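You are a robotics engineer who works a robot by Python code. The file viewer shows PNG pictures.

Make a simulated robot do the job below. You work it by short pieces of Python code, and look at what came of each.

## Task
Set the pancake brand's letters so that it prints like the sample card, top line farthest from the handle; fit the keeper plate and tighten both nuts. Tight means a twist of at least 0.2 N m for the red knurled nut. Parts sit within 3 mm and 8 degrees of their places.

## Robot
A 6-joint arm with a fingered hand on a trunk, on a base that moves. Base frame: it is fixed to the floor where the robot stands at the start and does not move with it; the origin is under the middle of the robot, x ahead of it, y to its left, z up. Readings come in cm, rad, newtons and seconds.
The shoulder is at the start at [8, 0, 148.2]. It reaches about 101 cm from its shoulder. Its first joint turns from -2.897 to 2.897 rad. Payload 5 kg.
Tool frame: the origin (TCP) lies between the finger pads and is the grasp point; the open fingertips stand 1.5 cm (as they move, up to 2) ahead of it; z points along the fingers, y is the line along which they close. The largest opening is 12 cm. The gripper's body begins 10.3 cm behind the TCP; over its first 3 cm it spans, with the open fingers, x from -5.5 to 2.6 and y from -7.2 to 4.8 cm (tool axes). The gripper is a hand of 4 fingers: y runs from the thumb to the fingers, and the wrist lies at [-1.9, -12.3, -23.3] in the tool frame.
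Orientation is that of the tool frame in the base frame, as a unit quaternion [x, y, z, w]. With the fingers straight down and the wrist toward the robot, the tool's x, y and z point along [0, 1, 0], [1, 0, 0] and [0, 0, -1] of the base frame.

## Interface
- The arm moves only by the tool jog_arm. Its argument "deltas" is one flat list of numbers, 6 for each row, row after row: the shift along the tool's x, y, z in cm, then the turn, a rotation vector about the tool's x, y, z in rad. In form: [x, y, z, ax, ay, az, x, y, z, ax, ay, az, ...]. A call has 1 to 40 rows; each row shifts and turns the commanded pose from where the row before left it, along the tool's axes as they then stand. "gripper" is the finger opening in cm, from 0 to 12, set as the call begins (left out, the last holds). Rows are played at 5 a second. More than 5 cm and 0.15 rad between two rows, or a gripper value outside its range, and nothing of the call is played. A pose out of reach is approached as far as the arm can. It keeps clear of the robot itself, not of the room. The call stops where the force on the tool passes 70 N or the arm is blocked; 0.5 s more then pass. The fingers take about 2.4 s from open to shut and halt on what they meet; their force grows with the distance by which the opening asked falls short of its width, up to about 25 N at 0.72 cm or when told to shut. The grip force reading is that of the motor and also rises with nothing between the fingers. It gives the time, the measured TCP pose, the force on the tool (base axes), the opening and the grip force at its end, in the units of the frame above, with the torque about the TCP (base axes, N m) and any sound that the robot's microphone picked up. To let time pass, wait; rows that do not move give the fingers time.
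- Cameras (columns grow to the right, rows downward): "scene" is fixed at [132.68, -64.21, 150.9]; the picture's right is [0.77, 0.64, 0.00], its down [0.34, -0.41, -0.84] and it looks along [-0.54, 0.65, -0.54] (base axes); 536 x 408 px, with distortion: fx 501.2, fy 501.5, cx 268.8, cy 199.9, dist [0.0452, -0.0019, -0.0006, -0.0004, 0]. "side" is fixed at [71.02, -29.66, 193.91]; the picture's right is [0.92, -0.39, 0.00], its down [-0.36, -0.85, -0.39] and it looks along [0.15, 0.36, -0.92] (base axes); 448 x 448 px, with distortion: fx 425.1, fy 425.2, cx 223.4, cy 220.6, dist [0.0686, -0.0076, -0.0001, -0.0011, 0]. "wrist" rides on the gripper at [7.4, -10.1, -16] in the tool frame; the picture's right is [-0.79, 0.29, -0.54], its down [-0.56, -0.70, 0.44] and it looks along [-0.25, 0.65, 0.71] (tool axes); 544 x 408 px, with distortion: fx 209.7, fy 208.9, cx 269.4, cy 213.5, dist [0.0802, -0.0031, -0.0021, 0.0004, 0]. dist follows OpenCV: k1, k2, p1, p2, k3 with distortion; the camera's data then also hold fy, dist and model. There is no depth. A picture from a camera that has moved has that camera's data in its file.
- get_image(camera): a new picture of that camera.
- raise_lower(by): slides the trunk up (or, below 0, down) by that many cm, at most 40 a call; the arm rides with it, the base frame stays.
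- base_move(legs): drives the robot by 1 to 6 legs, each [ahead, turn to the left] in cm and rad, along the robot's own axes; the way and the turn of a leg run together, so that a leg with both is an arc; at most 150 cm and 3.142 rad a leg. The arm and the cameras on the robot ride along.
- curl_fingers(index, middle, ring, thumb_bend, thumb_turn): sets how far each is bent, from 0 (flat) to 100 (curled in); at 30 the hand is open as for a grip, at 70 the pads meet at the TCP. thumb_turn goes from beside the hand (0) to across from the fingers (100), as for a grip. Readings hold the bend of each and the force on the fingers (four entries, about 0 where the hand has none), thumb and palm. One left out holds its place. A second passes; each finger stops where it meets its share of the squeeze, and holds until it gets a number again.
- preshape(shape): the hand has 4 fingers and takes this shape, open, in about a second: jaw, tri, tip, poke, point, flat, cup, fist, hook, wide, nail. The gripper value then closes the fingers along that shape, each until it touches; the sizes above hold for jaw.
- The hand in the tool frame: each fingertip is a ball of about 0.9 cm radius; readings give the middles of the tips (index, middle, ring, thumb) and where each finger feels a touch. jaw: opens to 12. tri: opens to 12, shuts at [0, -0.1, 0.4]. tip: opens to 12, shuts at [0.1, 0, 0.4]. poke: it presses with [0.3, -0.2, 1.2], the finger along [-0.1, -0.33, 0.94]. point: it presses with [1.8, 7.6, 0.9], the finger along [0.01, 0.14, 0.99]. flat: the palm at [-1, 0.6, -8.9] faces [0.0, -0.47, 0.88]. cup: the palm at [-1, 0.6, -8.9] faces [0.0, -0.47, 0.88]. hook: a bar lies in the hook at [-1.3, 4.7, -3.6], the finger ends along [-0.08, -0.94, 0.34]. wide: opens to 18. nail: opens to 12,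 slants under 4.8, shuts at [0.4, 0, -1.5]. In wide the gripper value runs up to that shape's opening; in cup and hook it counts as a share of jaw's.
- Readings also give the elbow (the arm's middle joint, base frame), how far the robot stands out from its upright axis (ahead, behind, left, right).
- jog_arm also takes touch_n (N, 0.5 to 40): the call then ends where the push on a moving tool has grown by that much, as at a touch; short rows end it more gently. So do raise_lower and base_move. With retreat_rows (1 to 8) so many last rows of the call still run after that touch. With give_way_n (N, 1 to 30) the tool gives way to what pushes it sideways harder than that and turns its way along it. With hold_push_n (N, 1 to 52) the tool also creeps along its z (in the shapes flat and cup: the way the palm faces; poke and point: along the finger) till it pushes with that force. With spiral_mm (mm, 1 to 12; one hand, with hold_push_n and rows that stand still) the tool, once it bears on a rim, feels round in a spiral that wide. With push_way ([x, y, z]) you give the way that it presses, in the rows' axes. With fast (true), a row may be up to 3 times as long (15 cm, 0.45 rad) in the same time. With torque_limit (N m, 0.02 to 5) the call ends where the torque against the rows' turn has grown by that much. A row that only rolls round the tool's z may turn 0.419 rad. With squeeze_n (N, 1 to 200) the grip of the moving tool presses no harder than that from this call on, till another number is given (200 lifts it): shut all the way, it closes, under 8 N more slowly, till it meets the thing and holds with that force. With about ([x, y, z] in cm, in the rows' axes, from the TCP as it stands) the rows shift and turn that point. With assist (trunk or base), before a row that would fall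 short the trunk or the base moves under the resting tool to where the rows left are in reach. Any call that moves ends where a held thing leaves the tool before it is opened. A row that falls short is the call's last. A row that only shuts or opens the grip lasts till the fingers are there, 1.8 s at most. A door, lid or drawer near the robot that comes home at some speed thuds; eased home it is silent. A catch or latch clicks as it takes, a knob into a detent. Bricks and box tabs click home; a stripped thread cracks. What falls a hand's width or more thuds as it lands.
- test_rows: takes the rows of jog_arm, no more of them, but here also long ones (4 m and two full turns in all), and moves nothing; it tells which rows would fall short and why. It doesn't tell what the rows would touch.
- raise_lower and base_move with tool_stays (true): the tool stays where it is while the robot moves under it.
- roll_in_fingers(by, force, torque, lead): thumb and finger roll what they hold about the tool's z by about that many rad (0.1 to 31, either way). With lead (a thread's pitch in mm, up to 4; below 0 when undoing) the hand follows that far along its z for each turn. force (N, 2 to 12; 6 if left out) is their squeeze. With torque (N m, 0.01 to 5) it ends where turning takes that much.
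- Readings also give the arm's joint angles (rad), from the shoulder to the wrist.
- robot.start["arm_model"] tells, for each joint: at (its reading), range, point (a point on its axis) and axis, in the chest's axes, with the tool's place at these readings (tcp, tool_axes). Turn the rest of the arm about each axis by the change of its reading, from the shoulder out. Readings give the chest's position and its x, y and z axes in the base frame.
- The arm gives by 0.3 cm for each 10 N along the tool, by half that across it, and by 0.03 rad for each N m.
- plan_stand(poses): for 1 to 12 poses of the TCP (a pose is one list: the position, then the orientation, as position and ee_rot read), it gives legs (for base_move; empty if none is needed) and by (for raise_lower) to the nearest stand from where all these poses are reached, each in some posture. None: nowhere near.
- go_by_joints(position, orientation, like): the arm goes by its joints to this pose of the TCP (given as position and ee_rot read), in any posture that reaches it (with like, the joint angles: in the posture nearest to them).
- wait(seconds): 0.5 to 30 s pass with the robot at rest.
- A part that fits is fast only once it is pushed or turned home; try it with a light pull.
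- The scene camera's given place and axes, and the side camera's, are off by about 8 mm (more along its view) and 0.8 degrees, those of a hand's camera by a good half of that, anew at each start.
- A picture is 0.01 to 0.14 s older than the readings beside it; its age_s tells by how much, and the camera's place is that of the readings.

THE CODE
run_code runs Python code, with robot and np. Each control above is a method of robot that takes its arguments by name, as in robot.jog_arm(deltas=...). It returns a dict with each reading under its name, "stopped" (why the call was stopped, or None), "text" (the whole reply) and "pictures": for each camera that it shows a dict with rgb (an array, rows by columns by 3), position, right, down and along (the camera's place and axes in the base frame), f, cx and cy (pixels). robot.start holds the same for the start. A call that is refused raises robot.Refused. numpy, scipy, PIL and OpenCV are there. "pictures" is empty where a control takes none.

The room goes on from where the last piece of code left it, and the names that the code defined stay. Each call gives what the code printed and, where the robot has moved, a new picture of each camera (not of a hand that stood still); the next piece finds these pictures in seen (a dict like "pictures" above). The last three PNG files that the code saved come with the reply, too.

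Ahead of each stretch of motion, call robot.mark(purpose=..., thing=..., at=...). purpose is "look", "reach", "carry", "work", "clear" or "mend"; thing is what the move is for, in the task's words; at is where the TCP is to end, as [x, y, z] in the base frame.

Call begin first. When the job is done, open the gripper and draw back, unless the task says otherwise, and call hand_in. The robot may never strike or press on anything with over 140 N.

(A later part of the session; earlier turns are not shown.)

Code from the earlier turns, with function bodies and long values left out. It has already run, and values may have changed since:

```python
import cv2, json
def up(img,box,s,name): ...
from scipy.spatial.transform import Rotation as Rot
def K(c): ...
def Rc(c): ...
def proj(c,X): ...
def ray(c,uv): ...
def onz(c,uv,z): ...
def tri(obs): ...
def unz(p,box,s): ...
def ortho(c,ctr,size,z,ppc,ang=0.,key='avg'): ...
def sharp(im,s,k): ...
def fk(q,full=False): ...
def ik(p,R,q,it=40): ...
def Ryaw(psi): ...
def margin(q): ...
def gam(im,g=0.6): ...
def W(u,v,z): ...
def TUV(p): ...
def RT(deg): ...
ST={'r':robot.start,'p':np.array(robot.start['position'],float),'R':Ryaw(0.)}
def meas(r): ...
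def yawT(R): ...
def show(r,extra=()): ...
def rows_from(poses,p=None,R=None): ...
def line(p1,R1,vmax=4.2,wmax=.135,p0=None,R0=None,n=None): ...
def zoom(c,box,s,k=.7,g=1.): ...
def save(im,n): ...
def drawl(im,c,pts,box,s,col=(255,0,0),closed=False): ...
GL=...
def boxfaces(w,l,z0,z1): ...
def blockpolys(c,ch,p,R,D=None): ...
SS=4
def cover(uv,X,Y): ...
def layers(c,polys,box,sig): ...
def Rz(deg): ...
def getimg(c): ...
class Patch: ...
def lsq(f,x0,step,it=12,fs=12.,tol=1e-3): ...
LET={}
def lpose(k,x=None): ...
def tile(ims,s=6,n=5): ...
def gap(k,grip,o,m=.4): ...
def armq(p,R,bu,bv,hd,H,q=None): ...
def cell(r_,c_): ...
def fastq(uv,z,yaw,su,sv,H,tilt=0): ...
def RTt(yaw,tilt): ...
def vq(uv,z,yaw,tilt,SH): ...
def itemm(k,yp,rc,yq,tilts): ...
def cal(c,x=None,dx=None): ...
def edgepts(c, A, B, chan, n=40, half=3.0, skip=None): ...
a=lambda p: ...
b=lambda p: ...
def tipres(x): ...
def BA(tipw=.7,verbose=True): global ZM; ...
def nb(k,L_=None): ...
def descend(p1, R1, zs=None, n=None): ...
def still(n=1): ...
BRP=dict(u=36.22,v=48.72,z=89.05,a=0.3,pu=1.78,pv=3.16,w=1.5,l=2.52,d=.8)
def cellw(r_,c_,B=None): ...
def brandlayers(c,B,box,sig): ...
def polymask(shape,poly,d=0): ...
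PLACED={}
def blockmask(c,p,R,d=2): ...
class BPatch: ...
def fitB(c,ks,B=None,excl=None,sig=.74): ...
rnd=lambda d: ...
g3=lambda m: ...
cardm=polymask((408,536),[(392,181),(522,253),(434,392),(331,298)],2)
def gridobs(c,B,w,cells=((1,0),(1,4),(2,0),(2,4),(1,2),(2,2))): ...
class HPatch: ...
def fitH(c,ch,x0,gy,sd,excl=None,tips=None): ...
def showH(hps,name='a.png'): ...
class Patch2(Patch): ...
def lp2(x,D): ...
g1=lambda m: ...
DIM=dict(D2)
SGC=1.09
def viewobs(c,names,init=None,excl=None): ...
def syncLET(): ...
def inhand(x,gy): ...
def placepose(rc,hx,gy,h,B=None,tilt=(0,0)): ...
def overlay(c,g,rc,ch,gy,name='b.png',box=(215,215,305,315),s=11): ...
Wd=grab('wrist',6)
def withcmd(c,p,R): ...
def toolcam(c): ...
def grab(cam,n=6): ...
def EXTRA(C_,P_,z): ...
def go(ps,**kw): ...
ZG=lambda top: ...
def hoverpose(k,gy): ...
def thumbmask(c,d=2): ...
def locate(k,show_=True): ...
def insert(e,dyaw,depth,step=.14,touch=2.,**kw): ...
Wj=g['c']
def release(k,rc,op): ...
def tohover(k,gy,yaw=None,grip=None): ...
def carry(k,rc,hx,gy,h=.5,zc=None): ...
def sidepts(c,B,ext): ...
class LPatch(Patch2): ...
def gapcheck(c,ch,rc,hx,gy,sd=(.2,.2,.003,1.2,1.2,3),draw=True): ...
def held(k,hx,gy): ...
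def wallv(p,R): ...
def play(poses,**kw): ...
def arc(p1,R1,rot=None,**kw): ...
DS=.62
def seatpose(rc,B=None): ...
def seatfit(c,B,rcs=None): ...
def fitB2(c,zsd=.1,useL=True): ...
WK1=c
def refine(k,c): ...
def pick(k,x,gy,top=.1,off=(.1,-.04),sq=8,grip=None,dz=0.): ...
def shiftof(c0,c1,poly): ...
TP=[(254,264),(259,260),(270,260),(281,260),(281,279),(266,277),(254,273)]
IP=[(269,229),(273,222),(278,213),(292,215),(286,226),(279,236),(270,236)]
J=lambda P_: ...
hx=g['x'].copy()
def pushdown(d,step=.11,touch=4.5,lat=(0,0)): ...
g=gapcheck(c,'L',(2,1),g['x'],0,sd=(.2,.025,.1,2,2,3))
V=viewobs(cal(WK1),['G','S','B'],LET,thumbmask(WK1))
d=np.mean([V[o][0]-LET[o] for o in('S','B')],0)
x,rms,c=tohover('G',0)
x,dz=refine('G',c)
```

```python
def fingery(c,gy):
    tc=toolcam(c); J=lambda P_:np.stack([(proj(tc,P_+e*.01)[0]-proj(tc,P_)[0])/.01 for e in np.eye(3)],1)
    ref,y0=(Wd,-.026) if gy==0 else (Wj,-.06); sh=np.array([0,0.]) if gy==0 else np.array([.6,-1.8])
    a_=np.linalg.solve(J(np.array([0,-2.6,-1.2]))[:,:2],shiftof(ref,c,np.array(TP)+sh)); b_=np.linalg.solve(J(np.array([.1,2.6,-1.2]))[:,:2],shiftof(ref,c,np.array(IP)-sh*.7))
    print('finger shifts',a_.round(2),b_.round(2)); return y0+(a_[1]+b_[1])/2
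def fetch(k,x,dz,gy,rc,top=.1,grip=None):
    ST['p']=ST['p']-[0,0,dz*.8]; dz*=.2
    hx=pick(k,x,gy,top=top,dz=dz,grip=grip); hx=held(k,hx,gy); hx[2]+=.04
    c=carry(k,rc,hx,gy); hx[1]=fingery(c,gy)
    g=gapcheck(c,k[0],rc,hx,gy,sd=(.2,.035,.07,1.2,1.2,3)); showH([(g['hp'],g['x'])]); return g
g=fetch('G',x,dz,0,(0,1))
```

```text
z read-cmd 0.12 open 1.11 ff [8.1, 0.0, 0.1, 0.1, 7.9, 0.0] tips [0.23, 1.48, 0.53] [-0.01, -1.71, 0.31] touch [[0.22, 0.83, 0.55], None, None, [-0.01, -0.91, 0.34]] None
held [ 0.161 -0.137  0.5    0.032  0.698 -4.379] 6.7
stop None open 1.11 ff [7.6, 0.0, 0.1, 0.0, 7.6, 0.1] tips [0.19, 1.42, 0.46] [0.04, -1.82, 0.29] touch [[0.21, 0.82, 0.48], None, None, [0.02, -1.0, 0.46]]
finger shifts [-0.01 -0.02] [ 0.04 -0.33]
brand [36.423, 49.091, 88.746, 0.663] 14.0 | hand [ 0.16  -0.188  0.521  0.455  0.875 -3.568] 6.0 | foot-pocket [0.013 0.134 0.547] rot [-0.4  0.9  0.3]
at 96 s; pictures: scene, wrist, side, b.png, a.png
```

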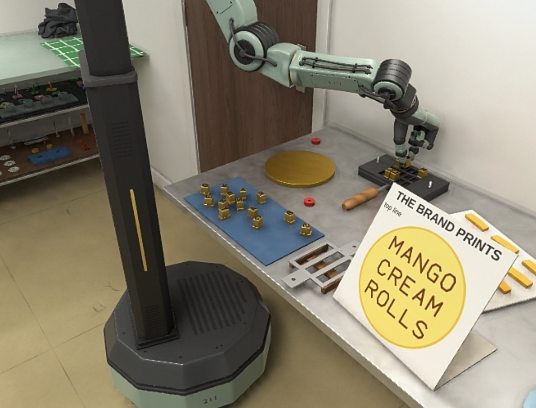

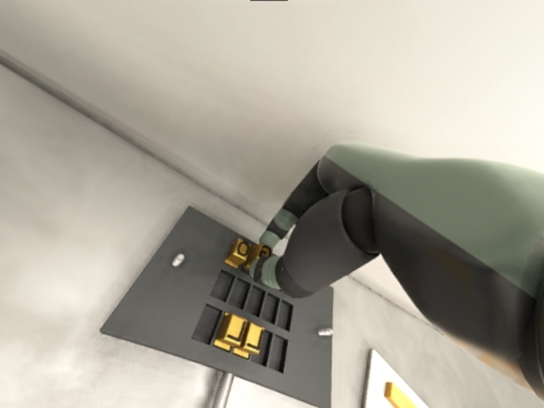

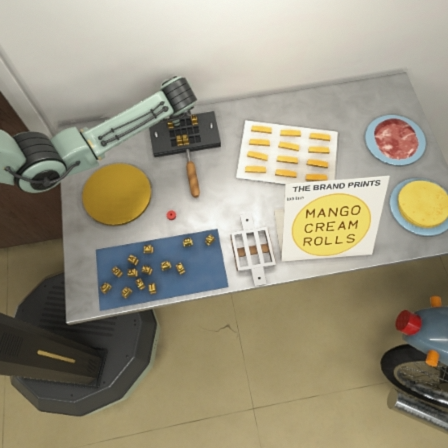

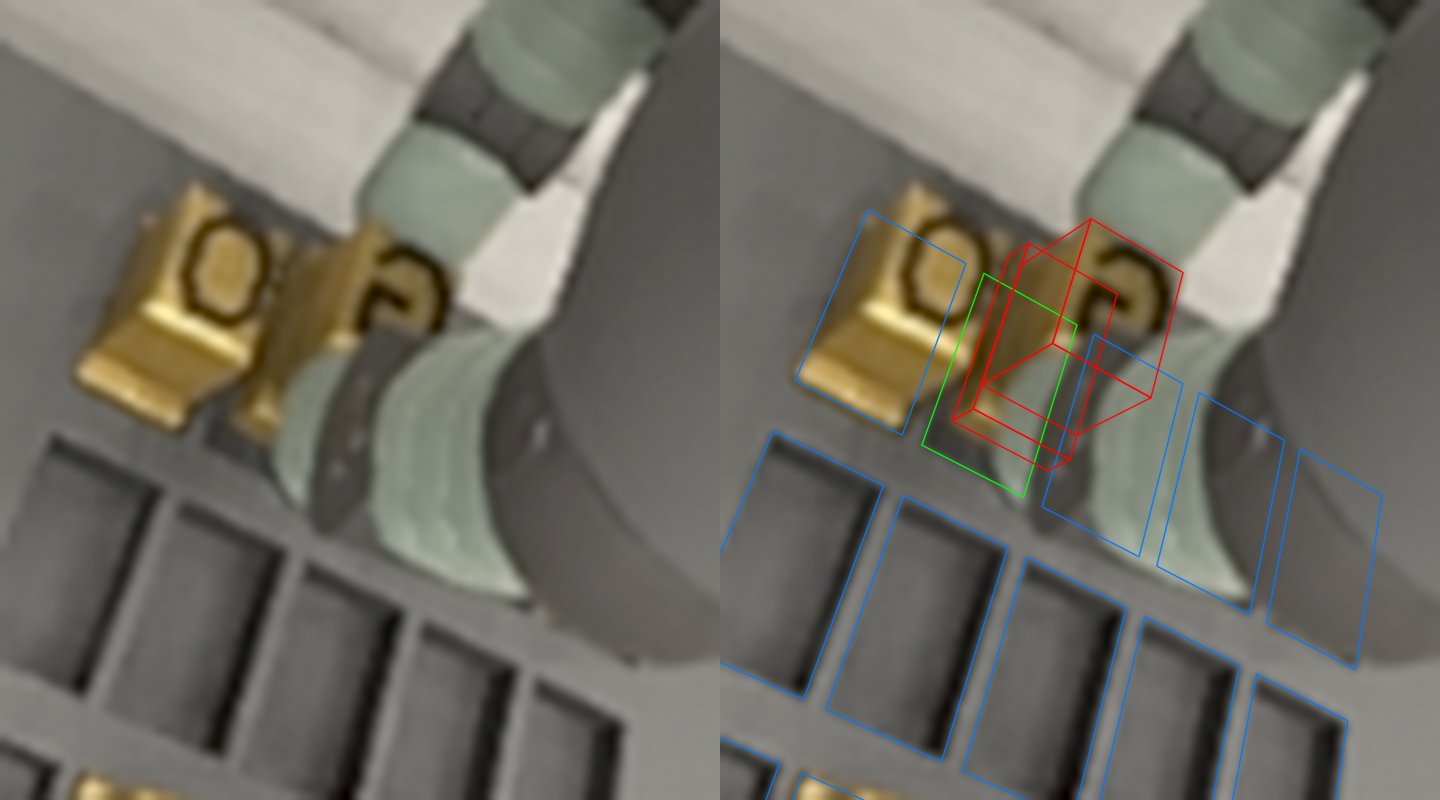

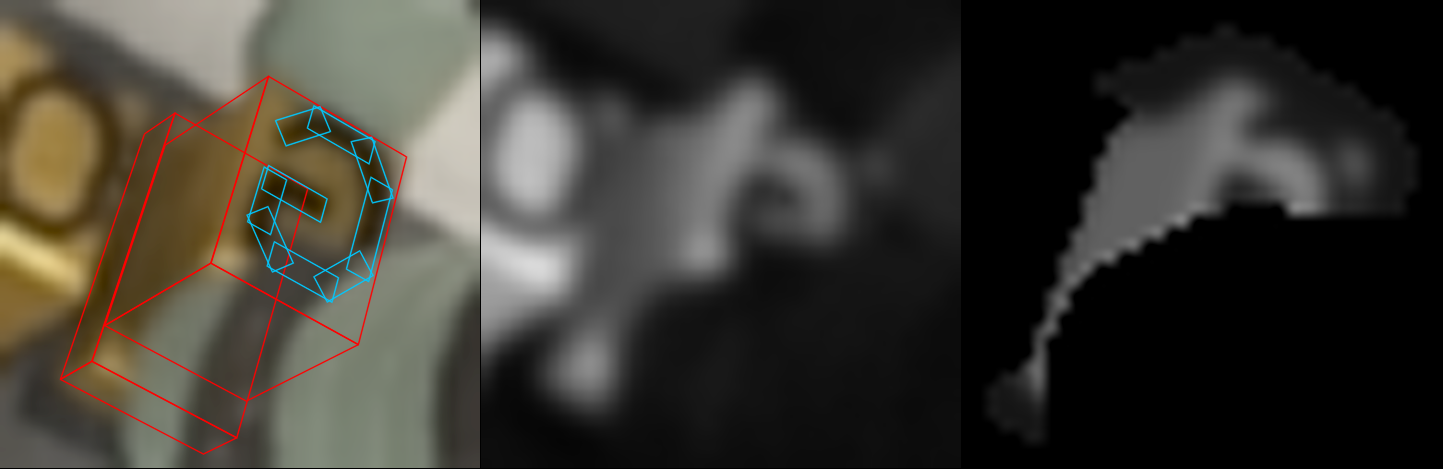

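```python
def scenecheck(g,ch,rc,gy,n=14):
    Cx=grab('scene',n); cs=cal(Cx); B0=dict(BRP); Rb=Rz(90+B0['a']); c=g['c']; cc=cal(c)
    fw=cellw(*rc,g['B'])+Rb@g['e']; d=fw-cc['position']; d=d/abs(d[2]); f0=cellw(*rc,B0)+Rb@g['e']; Rh=Rb@Rot.from_rotvec(np.radians(g['er'])).as_matrix()
    ptool=ST['p']+(cellw(*rc,B0)-cellw(*rc,g['B'])); Rt=ST['R']
    uv=proj(cs,[cellw(r_,c_)+[0,0,z] for r_ in(0,2) for c_ in(0,4) for z in(0,3)]); box=(int(uv[:,0].min())-10,int(uv[:,1].min())-8,int(uv[:,0].max())+10,int(uv[:,1].max())+8); x0,y0,x1,y1=box
    im=Cx['avg'][y0:y1,x0:x1]; cim=im[...,0]-im[...,2]; m=~cardm[y0:y1,x0:x1]; Y,X=np.mgrid[y0:y1,x0:x1]
    for a_,b_,r_ in(((0,-1.7,.3),(0,-3.1,-2.),.85),((.15,1.5,.5),(.15,2.6,-1.6),.78)):
        A_,B_=ptool+Rt@a_,ptool+Rt@b_
        if np.linalg.norm(A_-cs['position'])<np.linalg.norm(ptool-cs['position'])+.3:
            for t in np.linspace(0,1,8):
                q=proj(cs,A_+(B_-A_)*t)[0]; m&=np.hypot(X-q[0],Y-q[1])>r_*3.9+.8
    def model(x,img=False):
        c2=dict(cs); c2['cx']=cs['cx']+x[0]; c2['cy']=cs['cy']+x[1]
        bl=[(PLACED[o],*seatpose(o),0) for o in PLACED]+[(ch,f0+d*x[2],Rh,20)]; bl.sort(key=lambda b_:-np.linalg.norm(b_[1][:2]-cs['position'][:2]))
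        po=[(k+of,f) for h_,p,R,of in bl for k,f in blockpolys(c2,h_,p,R)]
        L,bg=layers(c2,po,box,x[3]); A=np.stack(list(L.values())+[bg],-1); Am=A[m].astype(float); pri=np.array([20 if k%20==10 else 100 for k in L]+[3.])
        co=np.linalg.solve(Am.T@Am+.4*np.eye(A.shape[-1]),Am.T@cim[m]+.4*pri)
        return A@co if img else Am@co-cim[m]
    x,rms,Hs=lsq(model,[0,0,0,.9],[.05,.05,.02,.03],tol=1e-4,it=20); sd=np.sqrt(np.diag(np.linalg.inv(Hs)))*20
    print('scene: shift px',x[:2],'lower by',round(x[2],3),'+-',round(sd[2],3),'sig',round(x[3],2),'rms',round(rms,1),'-> e',g['e']+Rb.T@d*x[2])
    save(tile([im,g1(cim*1.8),g1(model(x,True)*m*1.8)],9,3),'c.png'); return x[2],Rb.T@d
lo,dray=scenecheck(g,'G',(0,1),0)
```

```text
scene: shift px [ 0.038 -0.361] lower by 0.006 +- 0.087 sig 1.09 rms 8.0 -> e [0.015 0.138 0.541]
at 96 s; pictures: c.png
```

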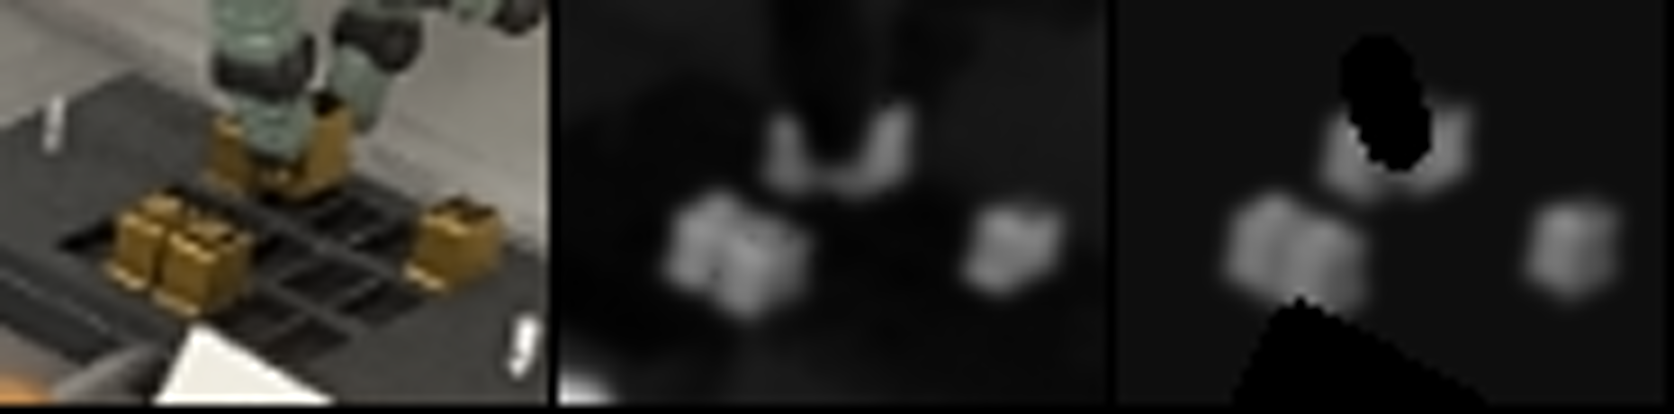

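```python
def scenecheck(g,ch,rc,gy,n=14):
    Cx=grab('scene',n); cs=cal(Cx); B0=dict(BRP); Rb=Rz(90+B0['a']); c=g['c']; cc=cal(c)
    fw=cellw(*rc,g['B'])+Rb@g['e']; d=fw-cc['position']; d=d/abs(d[2]); f0=cellw(*rc,B0)+Rb@g['e']; Rh=Rb@Rot.from_rotvec(np.radians(g['er'])).as_matrix()
    ptool=ST['p']+(cellw(*rc,B0)-cellw(*rc,g['B'])); Rt=ST['R']; Dseat={**DIM,'H':DIM['H']-DS,'hf':.001}
    uv=proj(cs,[cellw(r_,c_)+[0,0,z] for r_ in(0,2) for c_ in(0,4) for z in(0,3)]); box=(int(uv[:,0].min())-10,int(uv[:,1].min())-8,int(uv[:,0].max())+10,int(uv[:,1].max())+8); x0,y0,x1,y1=box
    im=Cx['avg'][y0:y1,x0:x1]; cim=im[...,0]-1.08*im[...,2]; m=~polymask((408,536),[(393.5,183),(522,256),(434,392),(331,298)],1)[y0:y1,x0:x1]; Y,X=np.mgrid[y0:y1,x0:x1]; m&=~((X<383)&(Y>184))
    for a_,b_,r_ in(((0,-1.7+.18*(gy!=0),.3),(0,-3.1,-2.),.8),((.15,1.5-.18*(gy!=0),.5),(.15,2.6,-1.6),.74)):
        A_,B_=ptool+Rt@a_,ptool+Rt@b_
        if np.linalg.norm(A_-cs['position'])<np.linalg.norm(ptool-cs['position'])+.3:
            for t in np.linspace(0,1,8):
                q=proj(cs,A_+(B_-A_)*t)[0]; m&=np.hypot(X-q[0],Y-q[1])>r_*3.9+1.2
    def model(x,img=False):
        c2=dict(cs); c2['cx']=cs['cx']+x[0]; c2['cy']=cs['cy']+x[1]
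        bl=[(PLACED[o],cellw(*o),Rb,0,Dseat) for o in PLACED]+[(ch,f0+d*x[2],Rh,20,DIM)]; bl.sort(key=lambda b_:-np.linalg.norm(b_[1][:2]-cs['position'][:2]))
        po=[(k+of,f) for h_,p,R,of,D in bl for k,f in blockpolys(c2,h_,p,R,D)]
        L,bg=layers(c2,po,box,x[3]); A=np.stack(list(L.values())+[bg],-1); Am=A[m].astype(float); pri=np.array([20 if k%20==10 else 80 for k in L]+[0.])
        co=np.linalg.solve(Am.T@Am+.6*np.eye(A.shape[-1]),Am.T@cim[m]+.6*pri)
        return A@co if img else Am@co-cim[m]
    x,rms,Hs=lsq(model,[0,0,0,1.],[.05,.05,.02,.03],tol=1e-4,it=20); sd=np.sqrt(np.diag(np.linalg.inv(Hs)))*max(rms,3)*3.5
    print('scene: shift px',x[:2],'lower by',round(x[2],3),'+-',round(sd[2],3),'sig',round(x[3],2),'rms',round(rms,1),'-> e',g['e']+Rb.T@d*x[2])
    save(tile([im,g1(cim*2.4),g1(model(x,True)*m*2.4)],9,3),'c.png'); return x[2],sd[2],Rb.T@d
lo,slo,dray=scenecheck(g,'G',(0,1),0)
```

```text
scene: shift px [-0.049 -0.155] lower by 0.0 +- 0.051 sig 1.26 rms 3.3 -> e [0.013 0.135 0.547]
at 96 s; pictures: c.png
```

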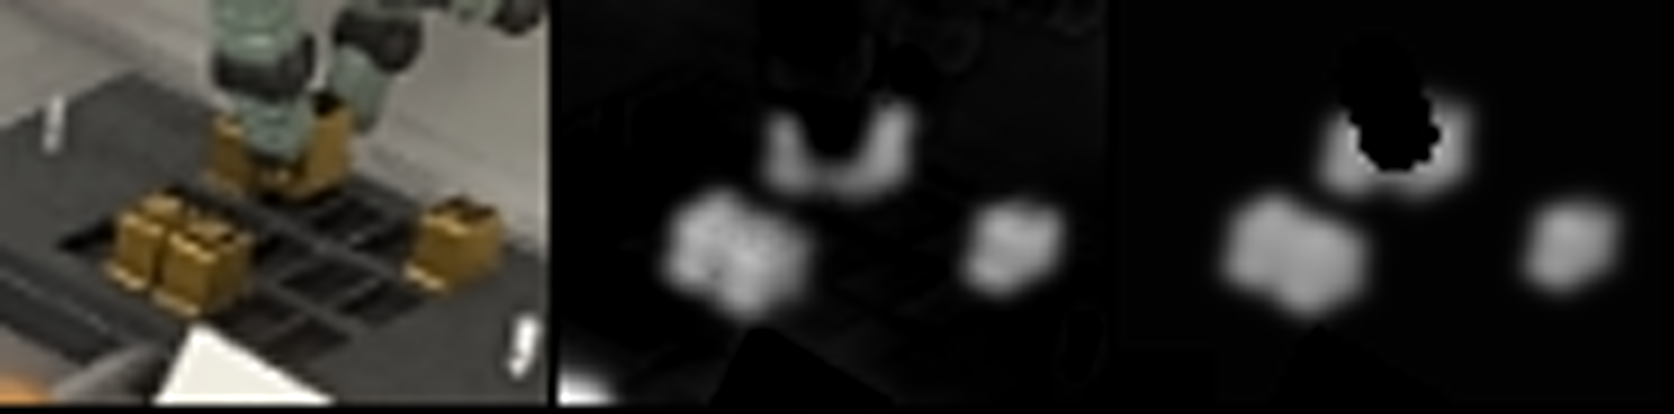

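```python
r=insert(g['e']+dray*.06,0.,.7,touch=3.5)
c=grab('wrist',5); g=gapcheck(c,'G',(0,1),g['x']+[-.025,.04,.06,0,0,0],0,sd=(.2,.04,.02,2,2,3))
```

```text
9 rows; stopped in row 6: the force on the tool changed by as much as was asked; the commanded pose now lies on the row's line, as far along as the tool got | below rim ~ read -0.03 cmd 0.02 F [0.6, 1.4, 0.1] ff [8.8, 0.0, 0.0, 0.1, 7.8, 0.0]
brand [36.404, 49.111, 88.783, 0.683] 13.7 | hand [ 0.178 -0.113  0.576  1.095  1.946 -3.185] 8.6 | foot-pocket [-0.053  0.005 -0.053] rot [-1.   2.  -0.1]
at 98 s; pictures: scene, wrist, side, b.png
```

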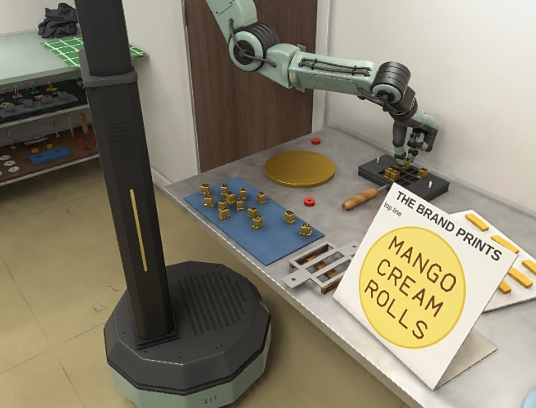

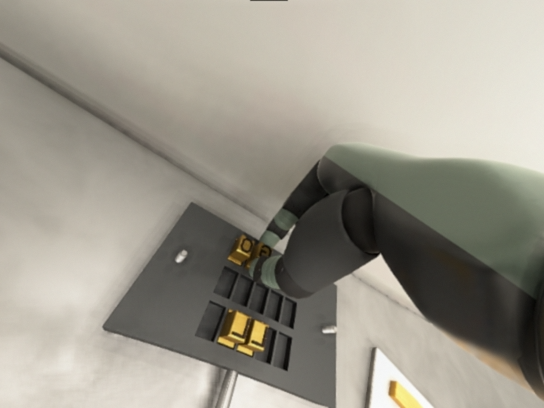

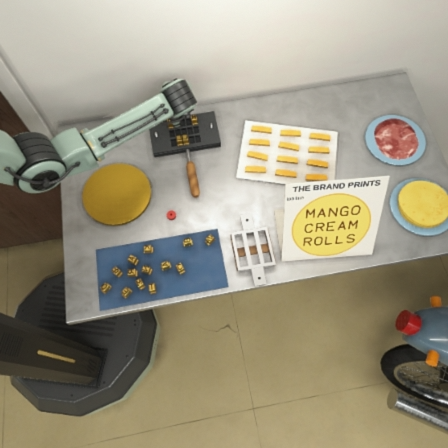

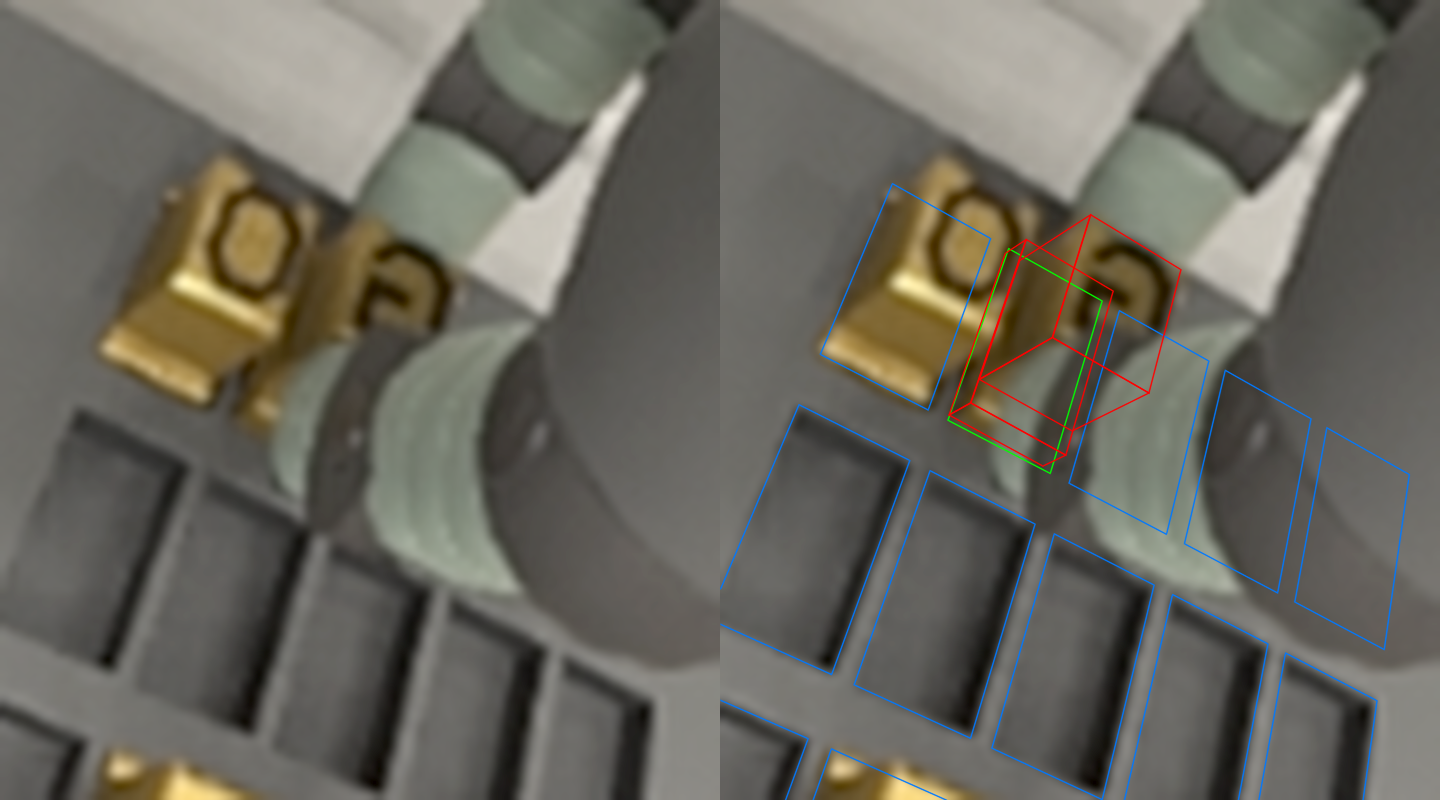

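```python
print(ST['r']['text'])
c2=grab('wrist',16); gG=g
box=(232,236,276,284); im=zoom(c2,box,22,k=.5,g=.55).copy(); im2=im.copy(); cc=cal(c2); B=g['B']; Rb=Rz(90+B['a']); a_,b_=B['w']/2,B['l']/2
for rc in((0,0),(0,1),(1,0),(1,1)): drawl(im2,cc,cellw(*rc,B)+np.array([(-a_,-b_,0),(a_,-b_,0),(a_,b_,0),(-a_,b_,0)])@Rb.T,np.array(box[:2]),22,(0,255,0),True)
for k,f in blockpolys(cc,'G',cellw(0,1,B),Rb): drawl(im2,cc,f,np.array(box[:2]),22,(255,0,0),True)
for k,f in blockpolys(cc,'O',cellw(0,0,B),Rb,{**DIM,'H':DIM['H']-DS,'hf':.001}): drawl(im2,cc,f,np.array(box[:2]),22,(0,0,255),True)
save(np.hstack([im,im2]),'a.png')
```

```text
time_s: 97.9
position: [87.54, 46.24, 91.17]
ee_rot: [0.134, 0.991, -0.002, 0.0]
ft_force: [0.6, 1.4, 0.1]
moment: [0.03, -0.03, 0.03]
opening: 1.15
grasp_force: 7.8
shape: tip
bend: [65.0, 100.0, 100.0, 65.0, 100.0]
finger forces: [8.8, 0.0, 0.0, 0.1, 7.8, 0.0]
fingertips: [[0.24, 1.38, 0.61], [-1.13, -0.26, -6.98], [-3.23, -0.45, -7.87], [-0.07, -1.71, 0.22]]
touch: [[0.16, 0.84, 0.52], -, -, [0.11, -1.06, 0.26]]
joint angles: [0.84, 0.442, 0.0, 1.143, 0.586, -1.309, -1.178]
elbow: [52.64, 27.12, 117.81]
joints allow a turn about the tool's z of: [2.793, -0.698]
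trunk travel left (down, up): [-81.0, 3.0]
robot x, y, heading: [28.22, 16.34, 1.038]
stands out: [61.6, 29.6, 33.8, 46.8]
chest position: [28.3, 16.25, 153.0]
chest axes: [[0.5066, 0.8622, -0.0001], [-0.8622, 0.5066, 0.0], [0.0, 0.0001, 1.0]]
stops so far: 1, the hardest at 92 N
stopped in row 6: the force on the tool changed by as much as was asked; the commanded pose now lies on the row's line, as far along as the tool got
at 98 s; pictures: a.png
```

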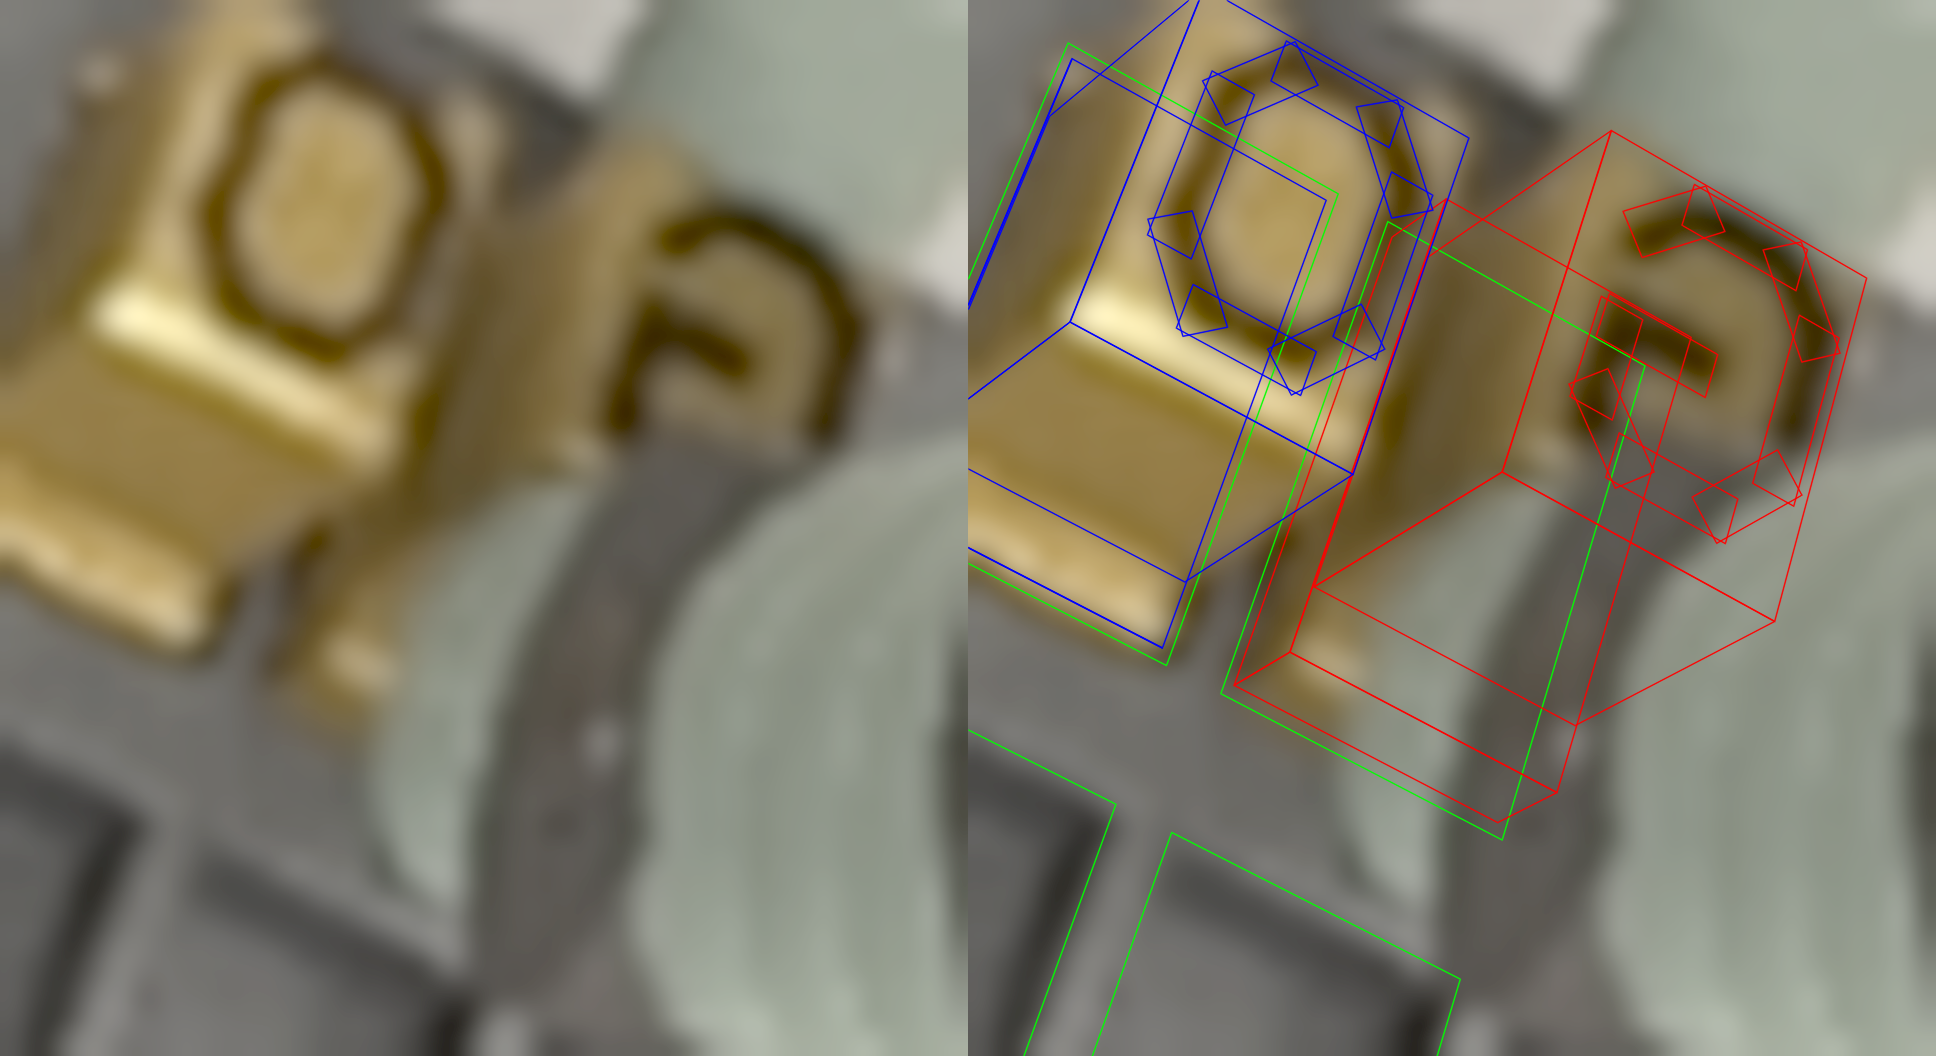

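```python
def nudge(du,dv,d=.68,lift=.08,touch=3.5,dyaw=0):
    p=ST['p']+Rz(90+BRP['a'])@[du,dv,0]; R=Rot.from_euler('z',np.radians(dyaw)).as_matrix()@ST['R']; n=int(np.ceil(d/.13))
    ps=[(p+[0,0,lift],R),(p,R)]+[(p-[0,0,d*(i+1)/n],R) for i in range(n)]
    r=play(ps,touch_n=touch); pm,_=meas(r)
    if r['stopped']:
        import re; m=re.search(r'row (\d+)',r['stopped']); row=int(m.group(1)) if m else len(ps)
        ST['p']=np.r_[p[:2],np.clip(pm[2],ps[row-1][0][2],ps[max(1,row-3)][0][2])]; ST['R']=R
    print(len(ps),'rows;',r['stopped'],'| went',round(p[2]-pm[2],2),'F',r['ft_force'],'ff',r['finger forces']); return r
robot.mark(purpose='work',thing='letter G',at=(ST['p']-[0,0,.6]).tolist())
r=nudge(0.,.1)
c=grab('wrist',5); g=gapcheck(c,'G',(0,1),g['x'],0,sd=(.2,.04,.02,2,2,3))
```

```text
8 rows; None | went 0.57 F [1.3, 0.3, 1.2] ff [8.3, 0.1, 0.0, 0.0, 8.2, 0.0]
brand [36.419, 49.115, 88.715, 0.703] 13.8 | hand [ 0.208 -0.118  0.576  3.078  7.76  -6.97 ] 13.3 | foot-pocket [-0.278  0.032 -0.647] rot [-2.9  7.8  3.7]
at 100 s; pictures: scene, wrist, side, b.png
```

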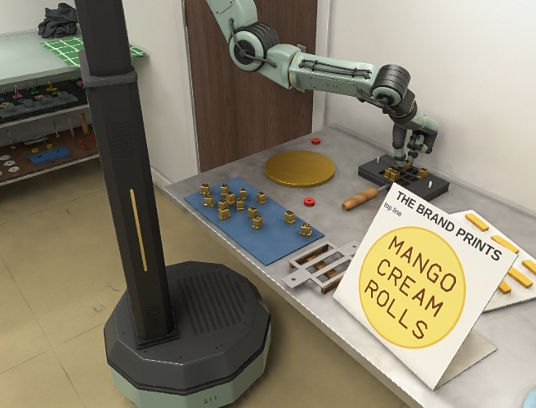

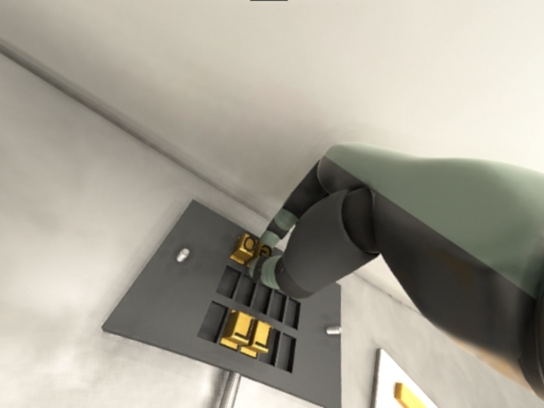

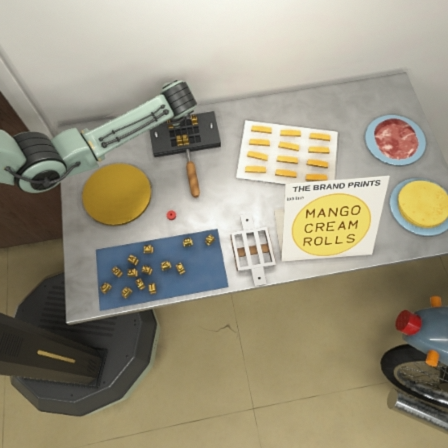

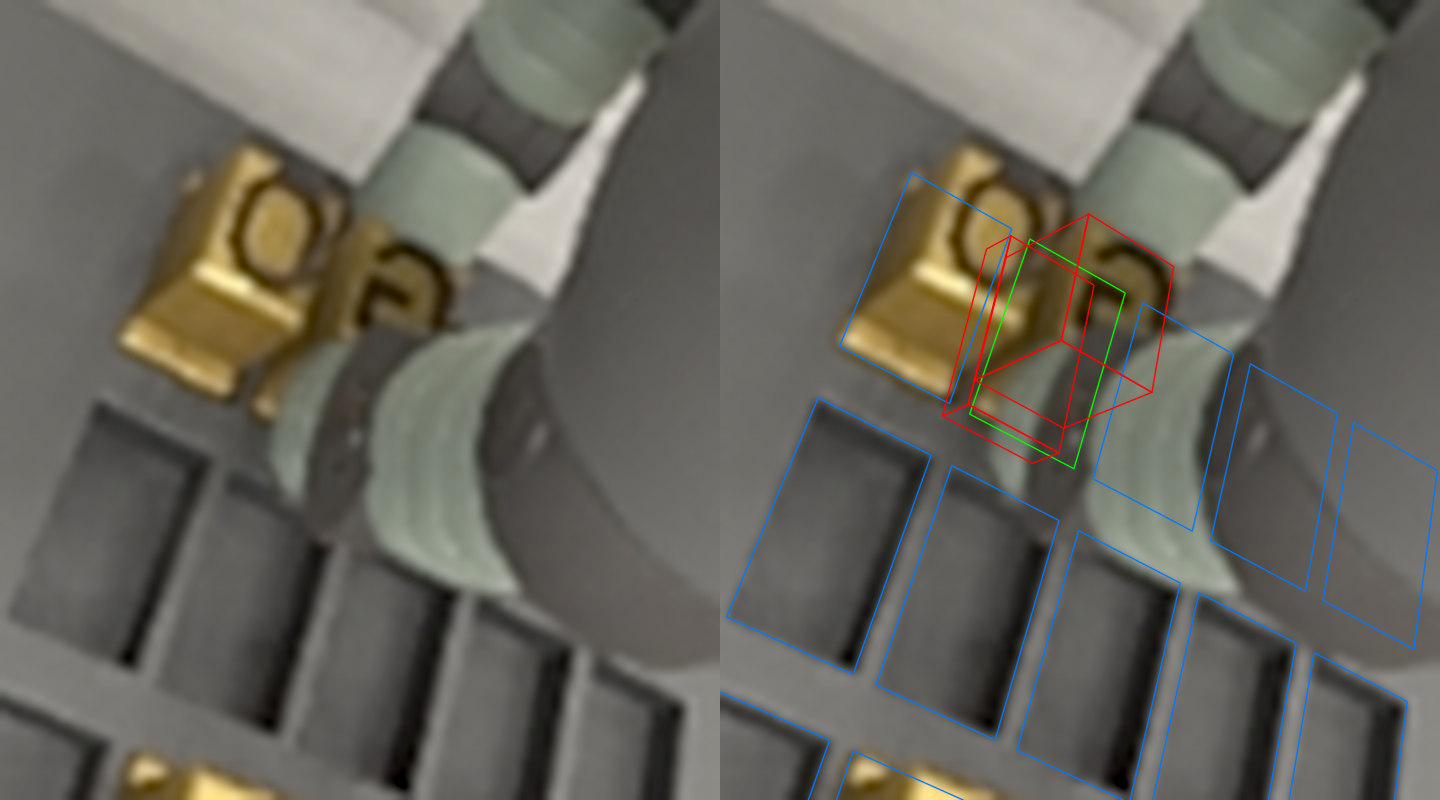

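```python
WG2=c2
TH0=np.array([(372,780),(378,700),(400,620),(440,550),(490,505),(550,482),(598,472),(625,437),(680,424),(760,440),(800,455),(880,450),(968,435),(1300,435),(1300,1200),(600,1200),(440,930),(390,860)])/22+[231.52,235.52]
def layers2(c,polys,box,sig,occ):
    x0,y0,x1,y1=box; h,w=(y1-y0),(x1-x0)
    xs=(x0+(np.arange(w*SS)+.5)/SS-.5).astype(np.float32); ys=(y0+(np.arange(h*SS)+.5)/SS-.5).astype(np.float32)
    rem=1-occ; Ls={-1:occ}; UV=proj(c,np.vstack([f for k,f in polys])); idx=np.cumsum([0]+[len(f) for k,f in polys])
    for j in range(len(polys)-1,-1,-1):
        k=polys[j][0]; uv=UV[idx[j]:idx[j+1]]
        i0,i1=np.searchsorted(xs,[uv[:,0].min()-.5,uv[:,0].max()+.5]); j0,j1=np.searchsorted(ys,[uv[:,1].min()-.5,uv[:,1].max()+.5])
        if i1<=i0 or j1<=j0: continue
        if k not in Ls: Ls[k]=np.zeros_like(rem)
        m=np.minimum(cover(uv,xs[None,i0:i1],ys[j0:j1,None]),rem[j0:j1,i0:i1]); Ls[k][j0:j1,i0:i1]+=m; rem[j0:j1,i0:i1]-=m
    Ls[-2]=rem
    return [{k:cv2.GaussianBlur(m,(0,0),s_*SS).reshape(h,SS,w,SS).mean((1,3)) for k,m in Ls.items()} for s_ in sig]
def thumbshift(c):
    tc=toolcam(c); s0=proj(tc,c['st']['fingertips'][3])[0]-proj(tc,[-.02,-1.72,.28])[0]
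    m=polymask((408,544),[(253.5,266),(257,261),(263,259.5),(272,259.5),(283,259),(283,280),(266,278),(254,275)]); ys,xs=np.where(m)
    ft=lambda a:np.stack([(a[...,1]-.5*a[...,0]-.5*a[...,2])/(a.mean(2)+20)*600,np.log(a.mean(2)+10)*40],-1).astype(np.float32); f0,f1=ft(getimg(WG2)),ft(getimg(c))
    def f(x):
        d=cv2.remap(f1,(xs+x[0]).astype(np.float32)[None],(ys+x[1]).astype(np.float32)[None],cv2.INTER_CUBIC)[0]-f0[ys,xs]; return np.r_[(d-d.mean(0)).ravel(),np.repeat((x-s0)*4,4)]
    return lsq(f,s0,.1,fs=4,tol=1e-4)[0]
class HPatch2:
    def __init__(s,c,ch,x,gy,B,SL,rc):
        tc=toolcam(c); cc=cal(c); s.tc=tc; s.ch=ch; s.gy=gy; p,R=inhand(x,gy); m=blockmask(tc,p,R,4); th=TH0+thumbshift(c)
        m&=cv2.erode(polymask((408,544),th).astype(np.uint8),np.ones((7,7),np.uint8))==0
        ys,xs=np.where(m); s.box=(xs.min()-2,ys.min()-2,xs.max()+3,ys.max()+3); x0,y0,x1,y1=s.box; s.m=m[y0:y1,x0:x1]; s.rgb=getimg(c)[y0:y1,x0:x1]
        o=np.zeros(((y1-y0)*SS*2,(x1-x0)*SS*2),np.uint8); cv2.fillPoly(o,[np.round(((th-[x0,y0]+.5)*SS*2-.5)*16).astype(np.int32)],255,shift=4); s.occ=cv2.resize(o,None,fx=.5,fy=.5,interpolation=cv2.INTER_AREA).astype(np.float32)/255
        s.im=s.rgb[...,0]-1.04*s.rgb[...,2]; s.lum=s.rgb.mean(2)
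        Rw=Rc(cc).T@Rc(tc); pw=cc['position']-Rw@tc['position']; s.Rw,s.pw=Rw,pw; Rb=Rz(90+B['a']); s.back=[];s.front=[]; Ds={**DIM,'H':DIM['H']-DS,'hf':.001}
        order=sorted([o for o in PLACED if o!=rc],key=lambda o:-np.linalg.norm(cellw(*o,B)[:2]-cc['position'][:2])); cam=Rb.T@(cc['position']-cellw(*rc,B))
        for i,o in enumerate(order):
            of=np.clip(SL[o][0][:2],-.07,.07) if o in SL else np.zeros(2); po=[(20*(i+1)+k,f) for k,f in blockpolys(tc,PLACED[o],Rw.T@(cellw(*o,B)+Rb@np.r_[of,0]-pw),Rw.T@Rb,Ds)]
            du,dv=o[1]-rc[1],rc[0]-o[0]; fr=(du*cam[0]>0 and dv*cam[1]>=0) or (dv*cam[1]>0 and du*cam[0]>=0)
            (s.front if fr else s.back).extend(po)
        L=s.lay(x)[1]; own=sum(v for k,v in L.items() if 0<=k<20); s.inner=(own>.93)&s.m
    def lay(s,x): return layers2(s.tc,s.back+blockpolys(s.tc,s.ch,*inhand(x,s.gy))+s.front,s.box,(SGC,.74),s.occ)
    def res(s,x,img=False):
        L,L2=s.lay(x); A=np.stack(list(L.values()),-1); Am=A[s.m].astype(float); pri=np.array([0 if k<0 else 15 if k%20==10 else 85 for k in L]); lam=np.array([3. if k<0 else .3 for k in L])
        co=np.linalg.solve(Am.T@Am+np.diag(lam),Am.T@s.im[s.m]+lam*pri)
        if img: return A@co
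        Ai=np.stack(list(L2.values()),-1)[s.inner].astype(float); pri=np.array([30 if k%20==10 else 95 for k in L2]); c2=np.linalg.solve(Ai.T@Ai+.3*np.eye(len(pri)),Ai.T@s.lum[s.inner]+.3*pri)
        return np.r_[Am@co-s.im[s.m],.7*(Ai@c2-s.lum[s.inner])]
def gapcheck(c,ch,rc,hx,gy,sd=(.2,.05,.07,2,2,3),draw=True):
    B,rb,bp=fitB2(c); SL=seatfit(c,B,[o for o in PLACED if abs(o[0]-rc[0])<2 and abs(o[1]-rc[1])<3] or None); x=np.array(hx,float); x0=x.copy(); sd=np.array(sd,float)
    for rep in range(2):
        hp=HPatch2(c,ch,x,gy,B,SL,rc); x,rms,Hs=lsq(lambda x:np.r_[hp.res(x),np.repeat((x-x0)/sd*3,16)],x,[.01,.01,.01,.4,.4,.4],it=12,fs=8,tol=3e-4)
    f,Rh=inhand(x,gy); Rb=Rz(90+B['a']); e=Rb.T@(hp.pw+hp.Rw@f-cellw(*rc,B)); er=np.degrees(Rot.from_matrix(Rb.T@hp.Rw@Rh).as_rotvec())
    print('brand',[round(B[k],3) for k in 'uvza'],round(rb,1),'| hand',x,round(rms,1),'| foot-pocket',e,'rot',er.round(1))
    g=dict(B=B,x=x,e=e,er=er,hp=hp,bp=bp,c=c,SL=SL)
    if draw: overlay(c,g,rc,ch,gy,s=8)
    return g
release('G',(0,1),2.15)
x,rms,c=tohover('S',0); x,dz=refine('S',c); WK3=c
sv=dict(PLACED); del PLACED[(0,1)]; ga=gapcheck(WG2,'G',(0,1),[.15,-.1,.55,1.5,0,-3],0,draw=False)
PLACED.clear(); gb=gapcheck(Wd,'O',(0,0),[-.1,-.03,.36,1.5,0,-3],0,draw=False); PLACED[(0,0)]='O'; gc=gapcheck(Wj,'L',(2,2),[.1,-.06,.55,1.5,0,0],90,draw=False); PLACED.update(sv)
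showH([(q['hp'],q['x']) for q in(ga,gb,gc)],'c.png')
```

```text
None 2.23 [1.518, 0.164, 0.0, 1.576, 0.485, -1.309, -0.871]
S [38.417 14.726 33.869] shift [ 0.03 -0.13 -0.29] rms 17.3
['B'] dz -0.0 res 0.0 direct [38.417 14.726 33.869] from map [38.526 14.661 34.159]
brand [36.404, 49.111, 88.784, 0.684] 13.8 | hand [ 0.185 -0.126  0.553  1.708  0.704 -4.759] 4.7 | foot-pocket [-0.021 -0.029 -0.03 ] rot [-1.7  0.8  1.5]
brand [36.409, 49.284, 88.778, 0.294] 13.6 | hand [-0.1   -0.01   0.33   1.168  1.201 -2.37 ] 3.6 | foot-pocket [-0.189 -0.09   0.501] rot [-1.1  1.2  0.5]
brand [36.543, 49.373, 88.707, 0.089] 21.1 | hand [ 0.083 -0.065  0.547  3.296  1.106  0.304] 3.4 | foot-pocket [-0.086 -0.033  0.524] rot [ 1.1  3.3 -1.6]
at 104 s; pictures: scene, wrist, side, a.png, c.png
```

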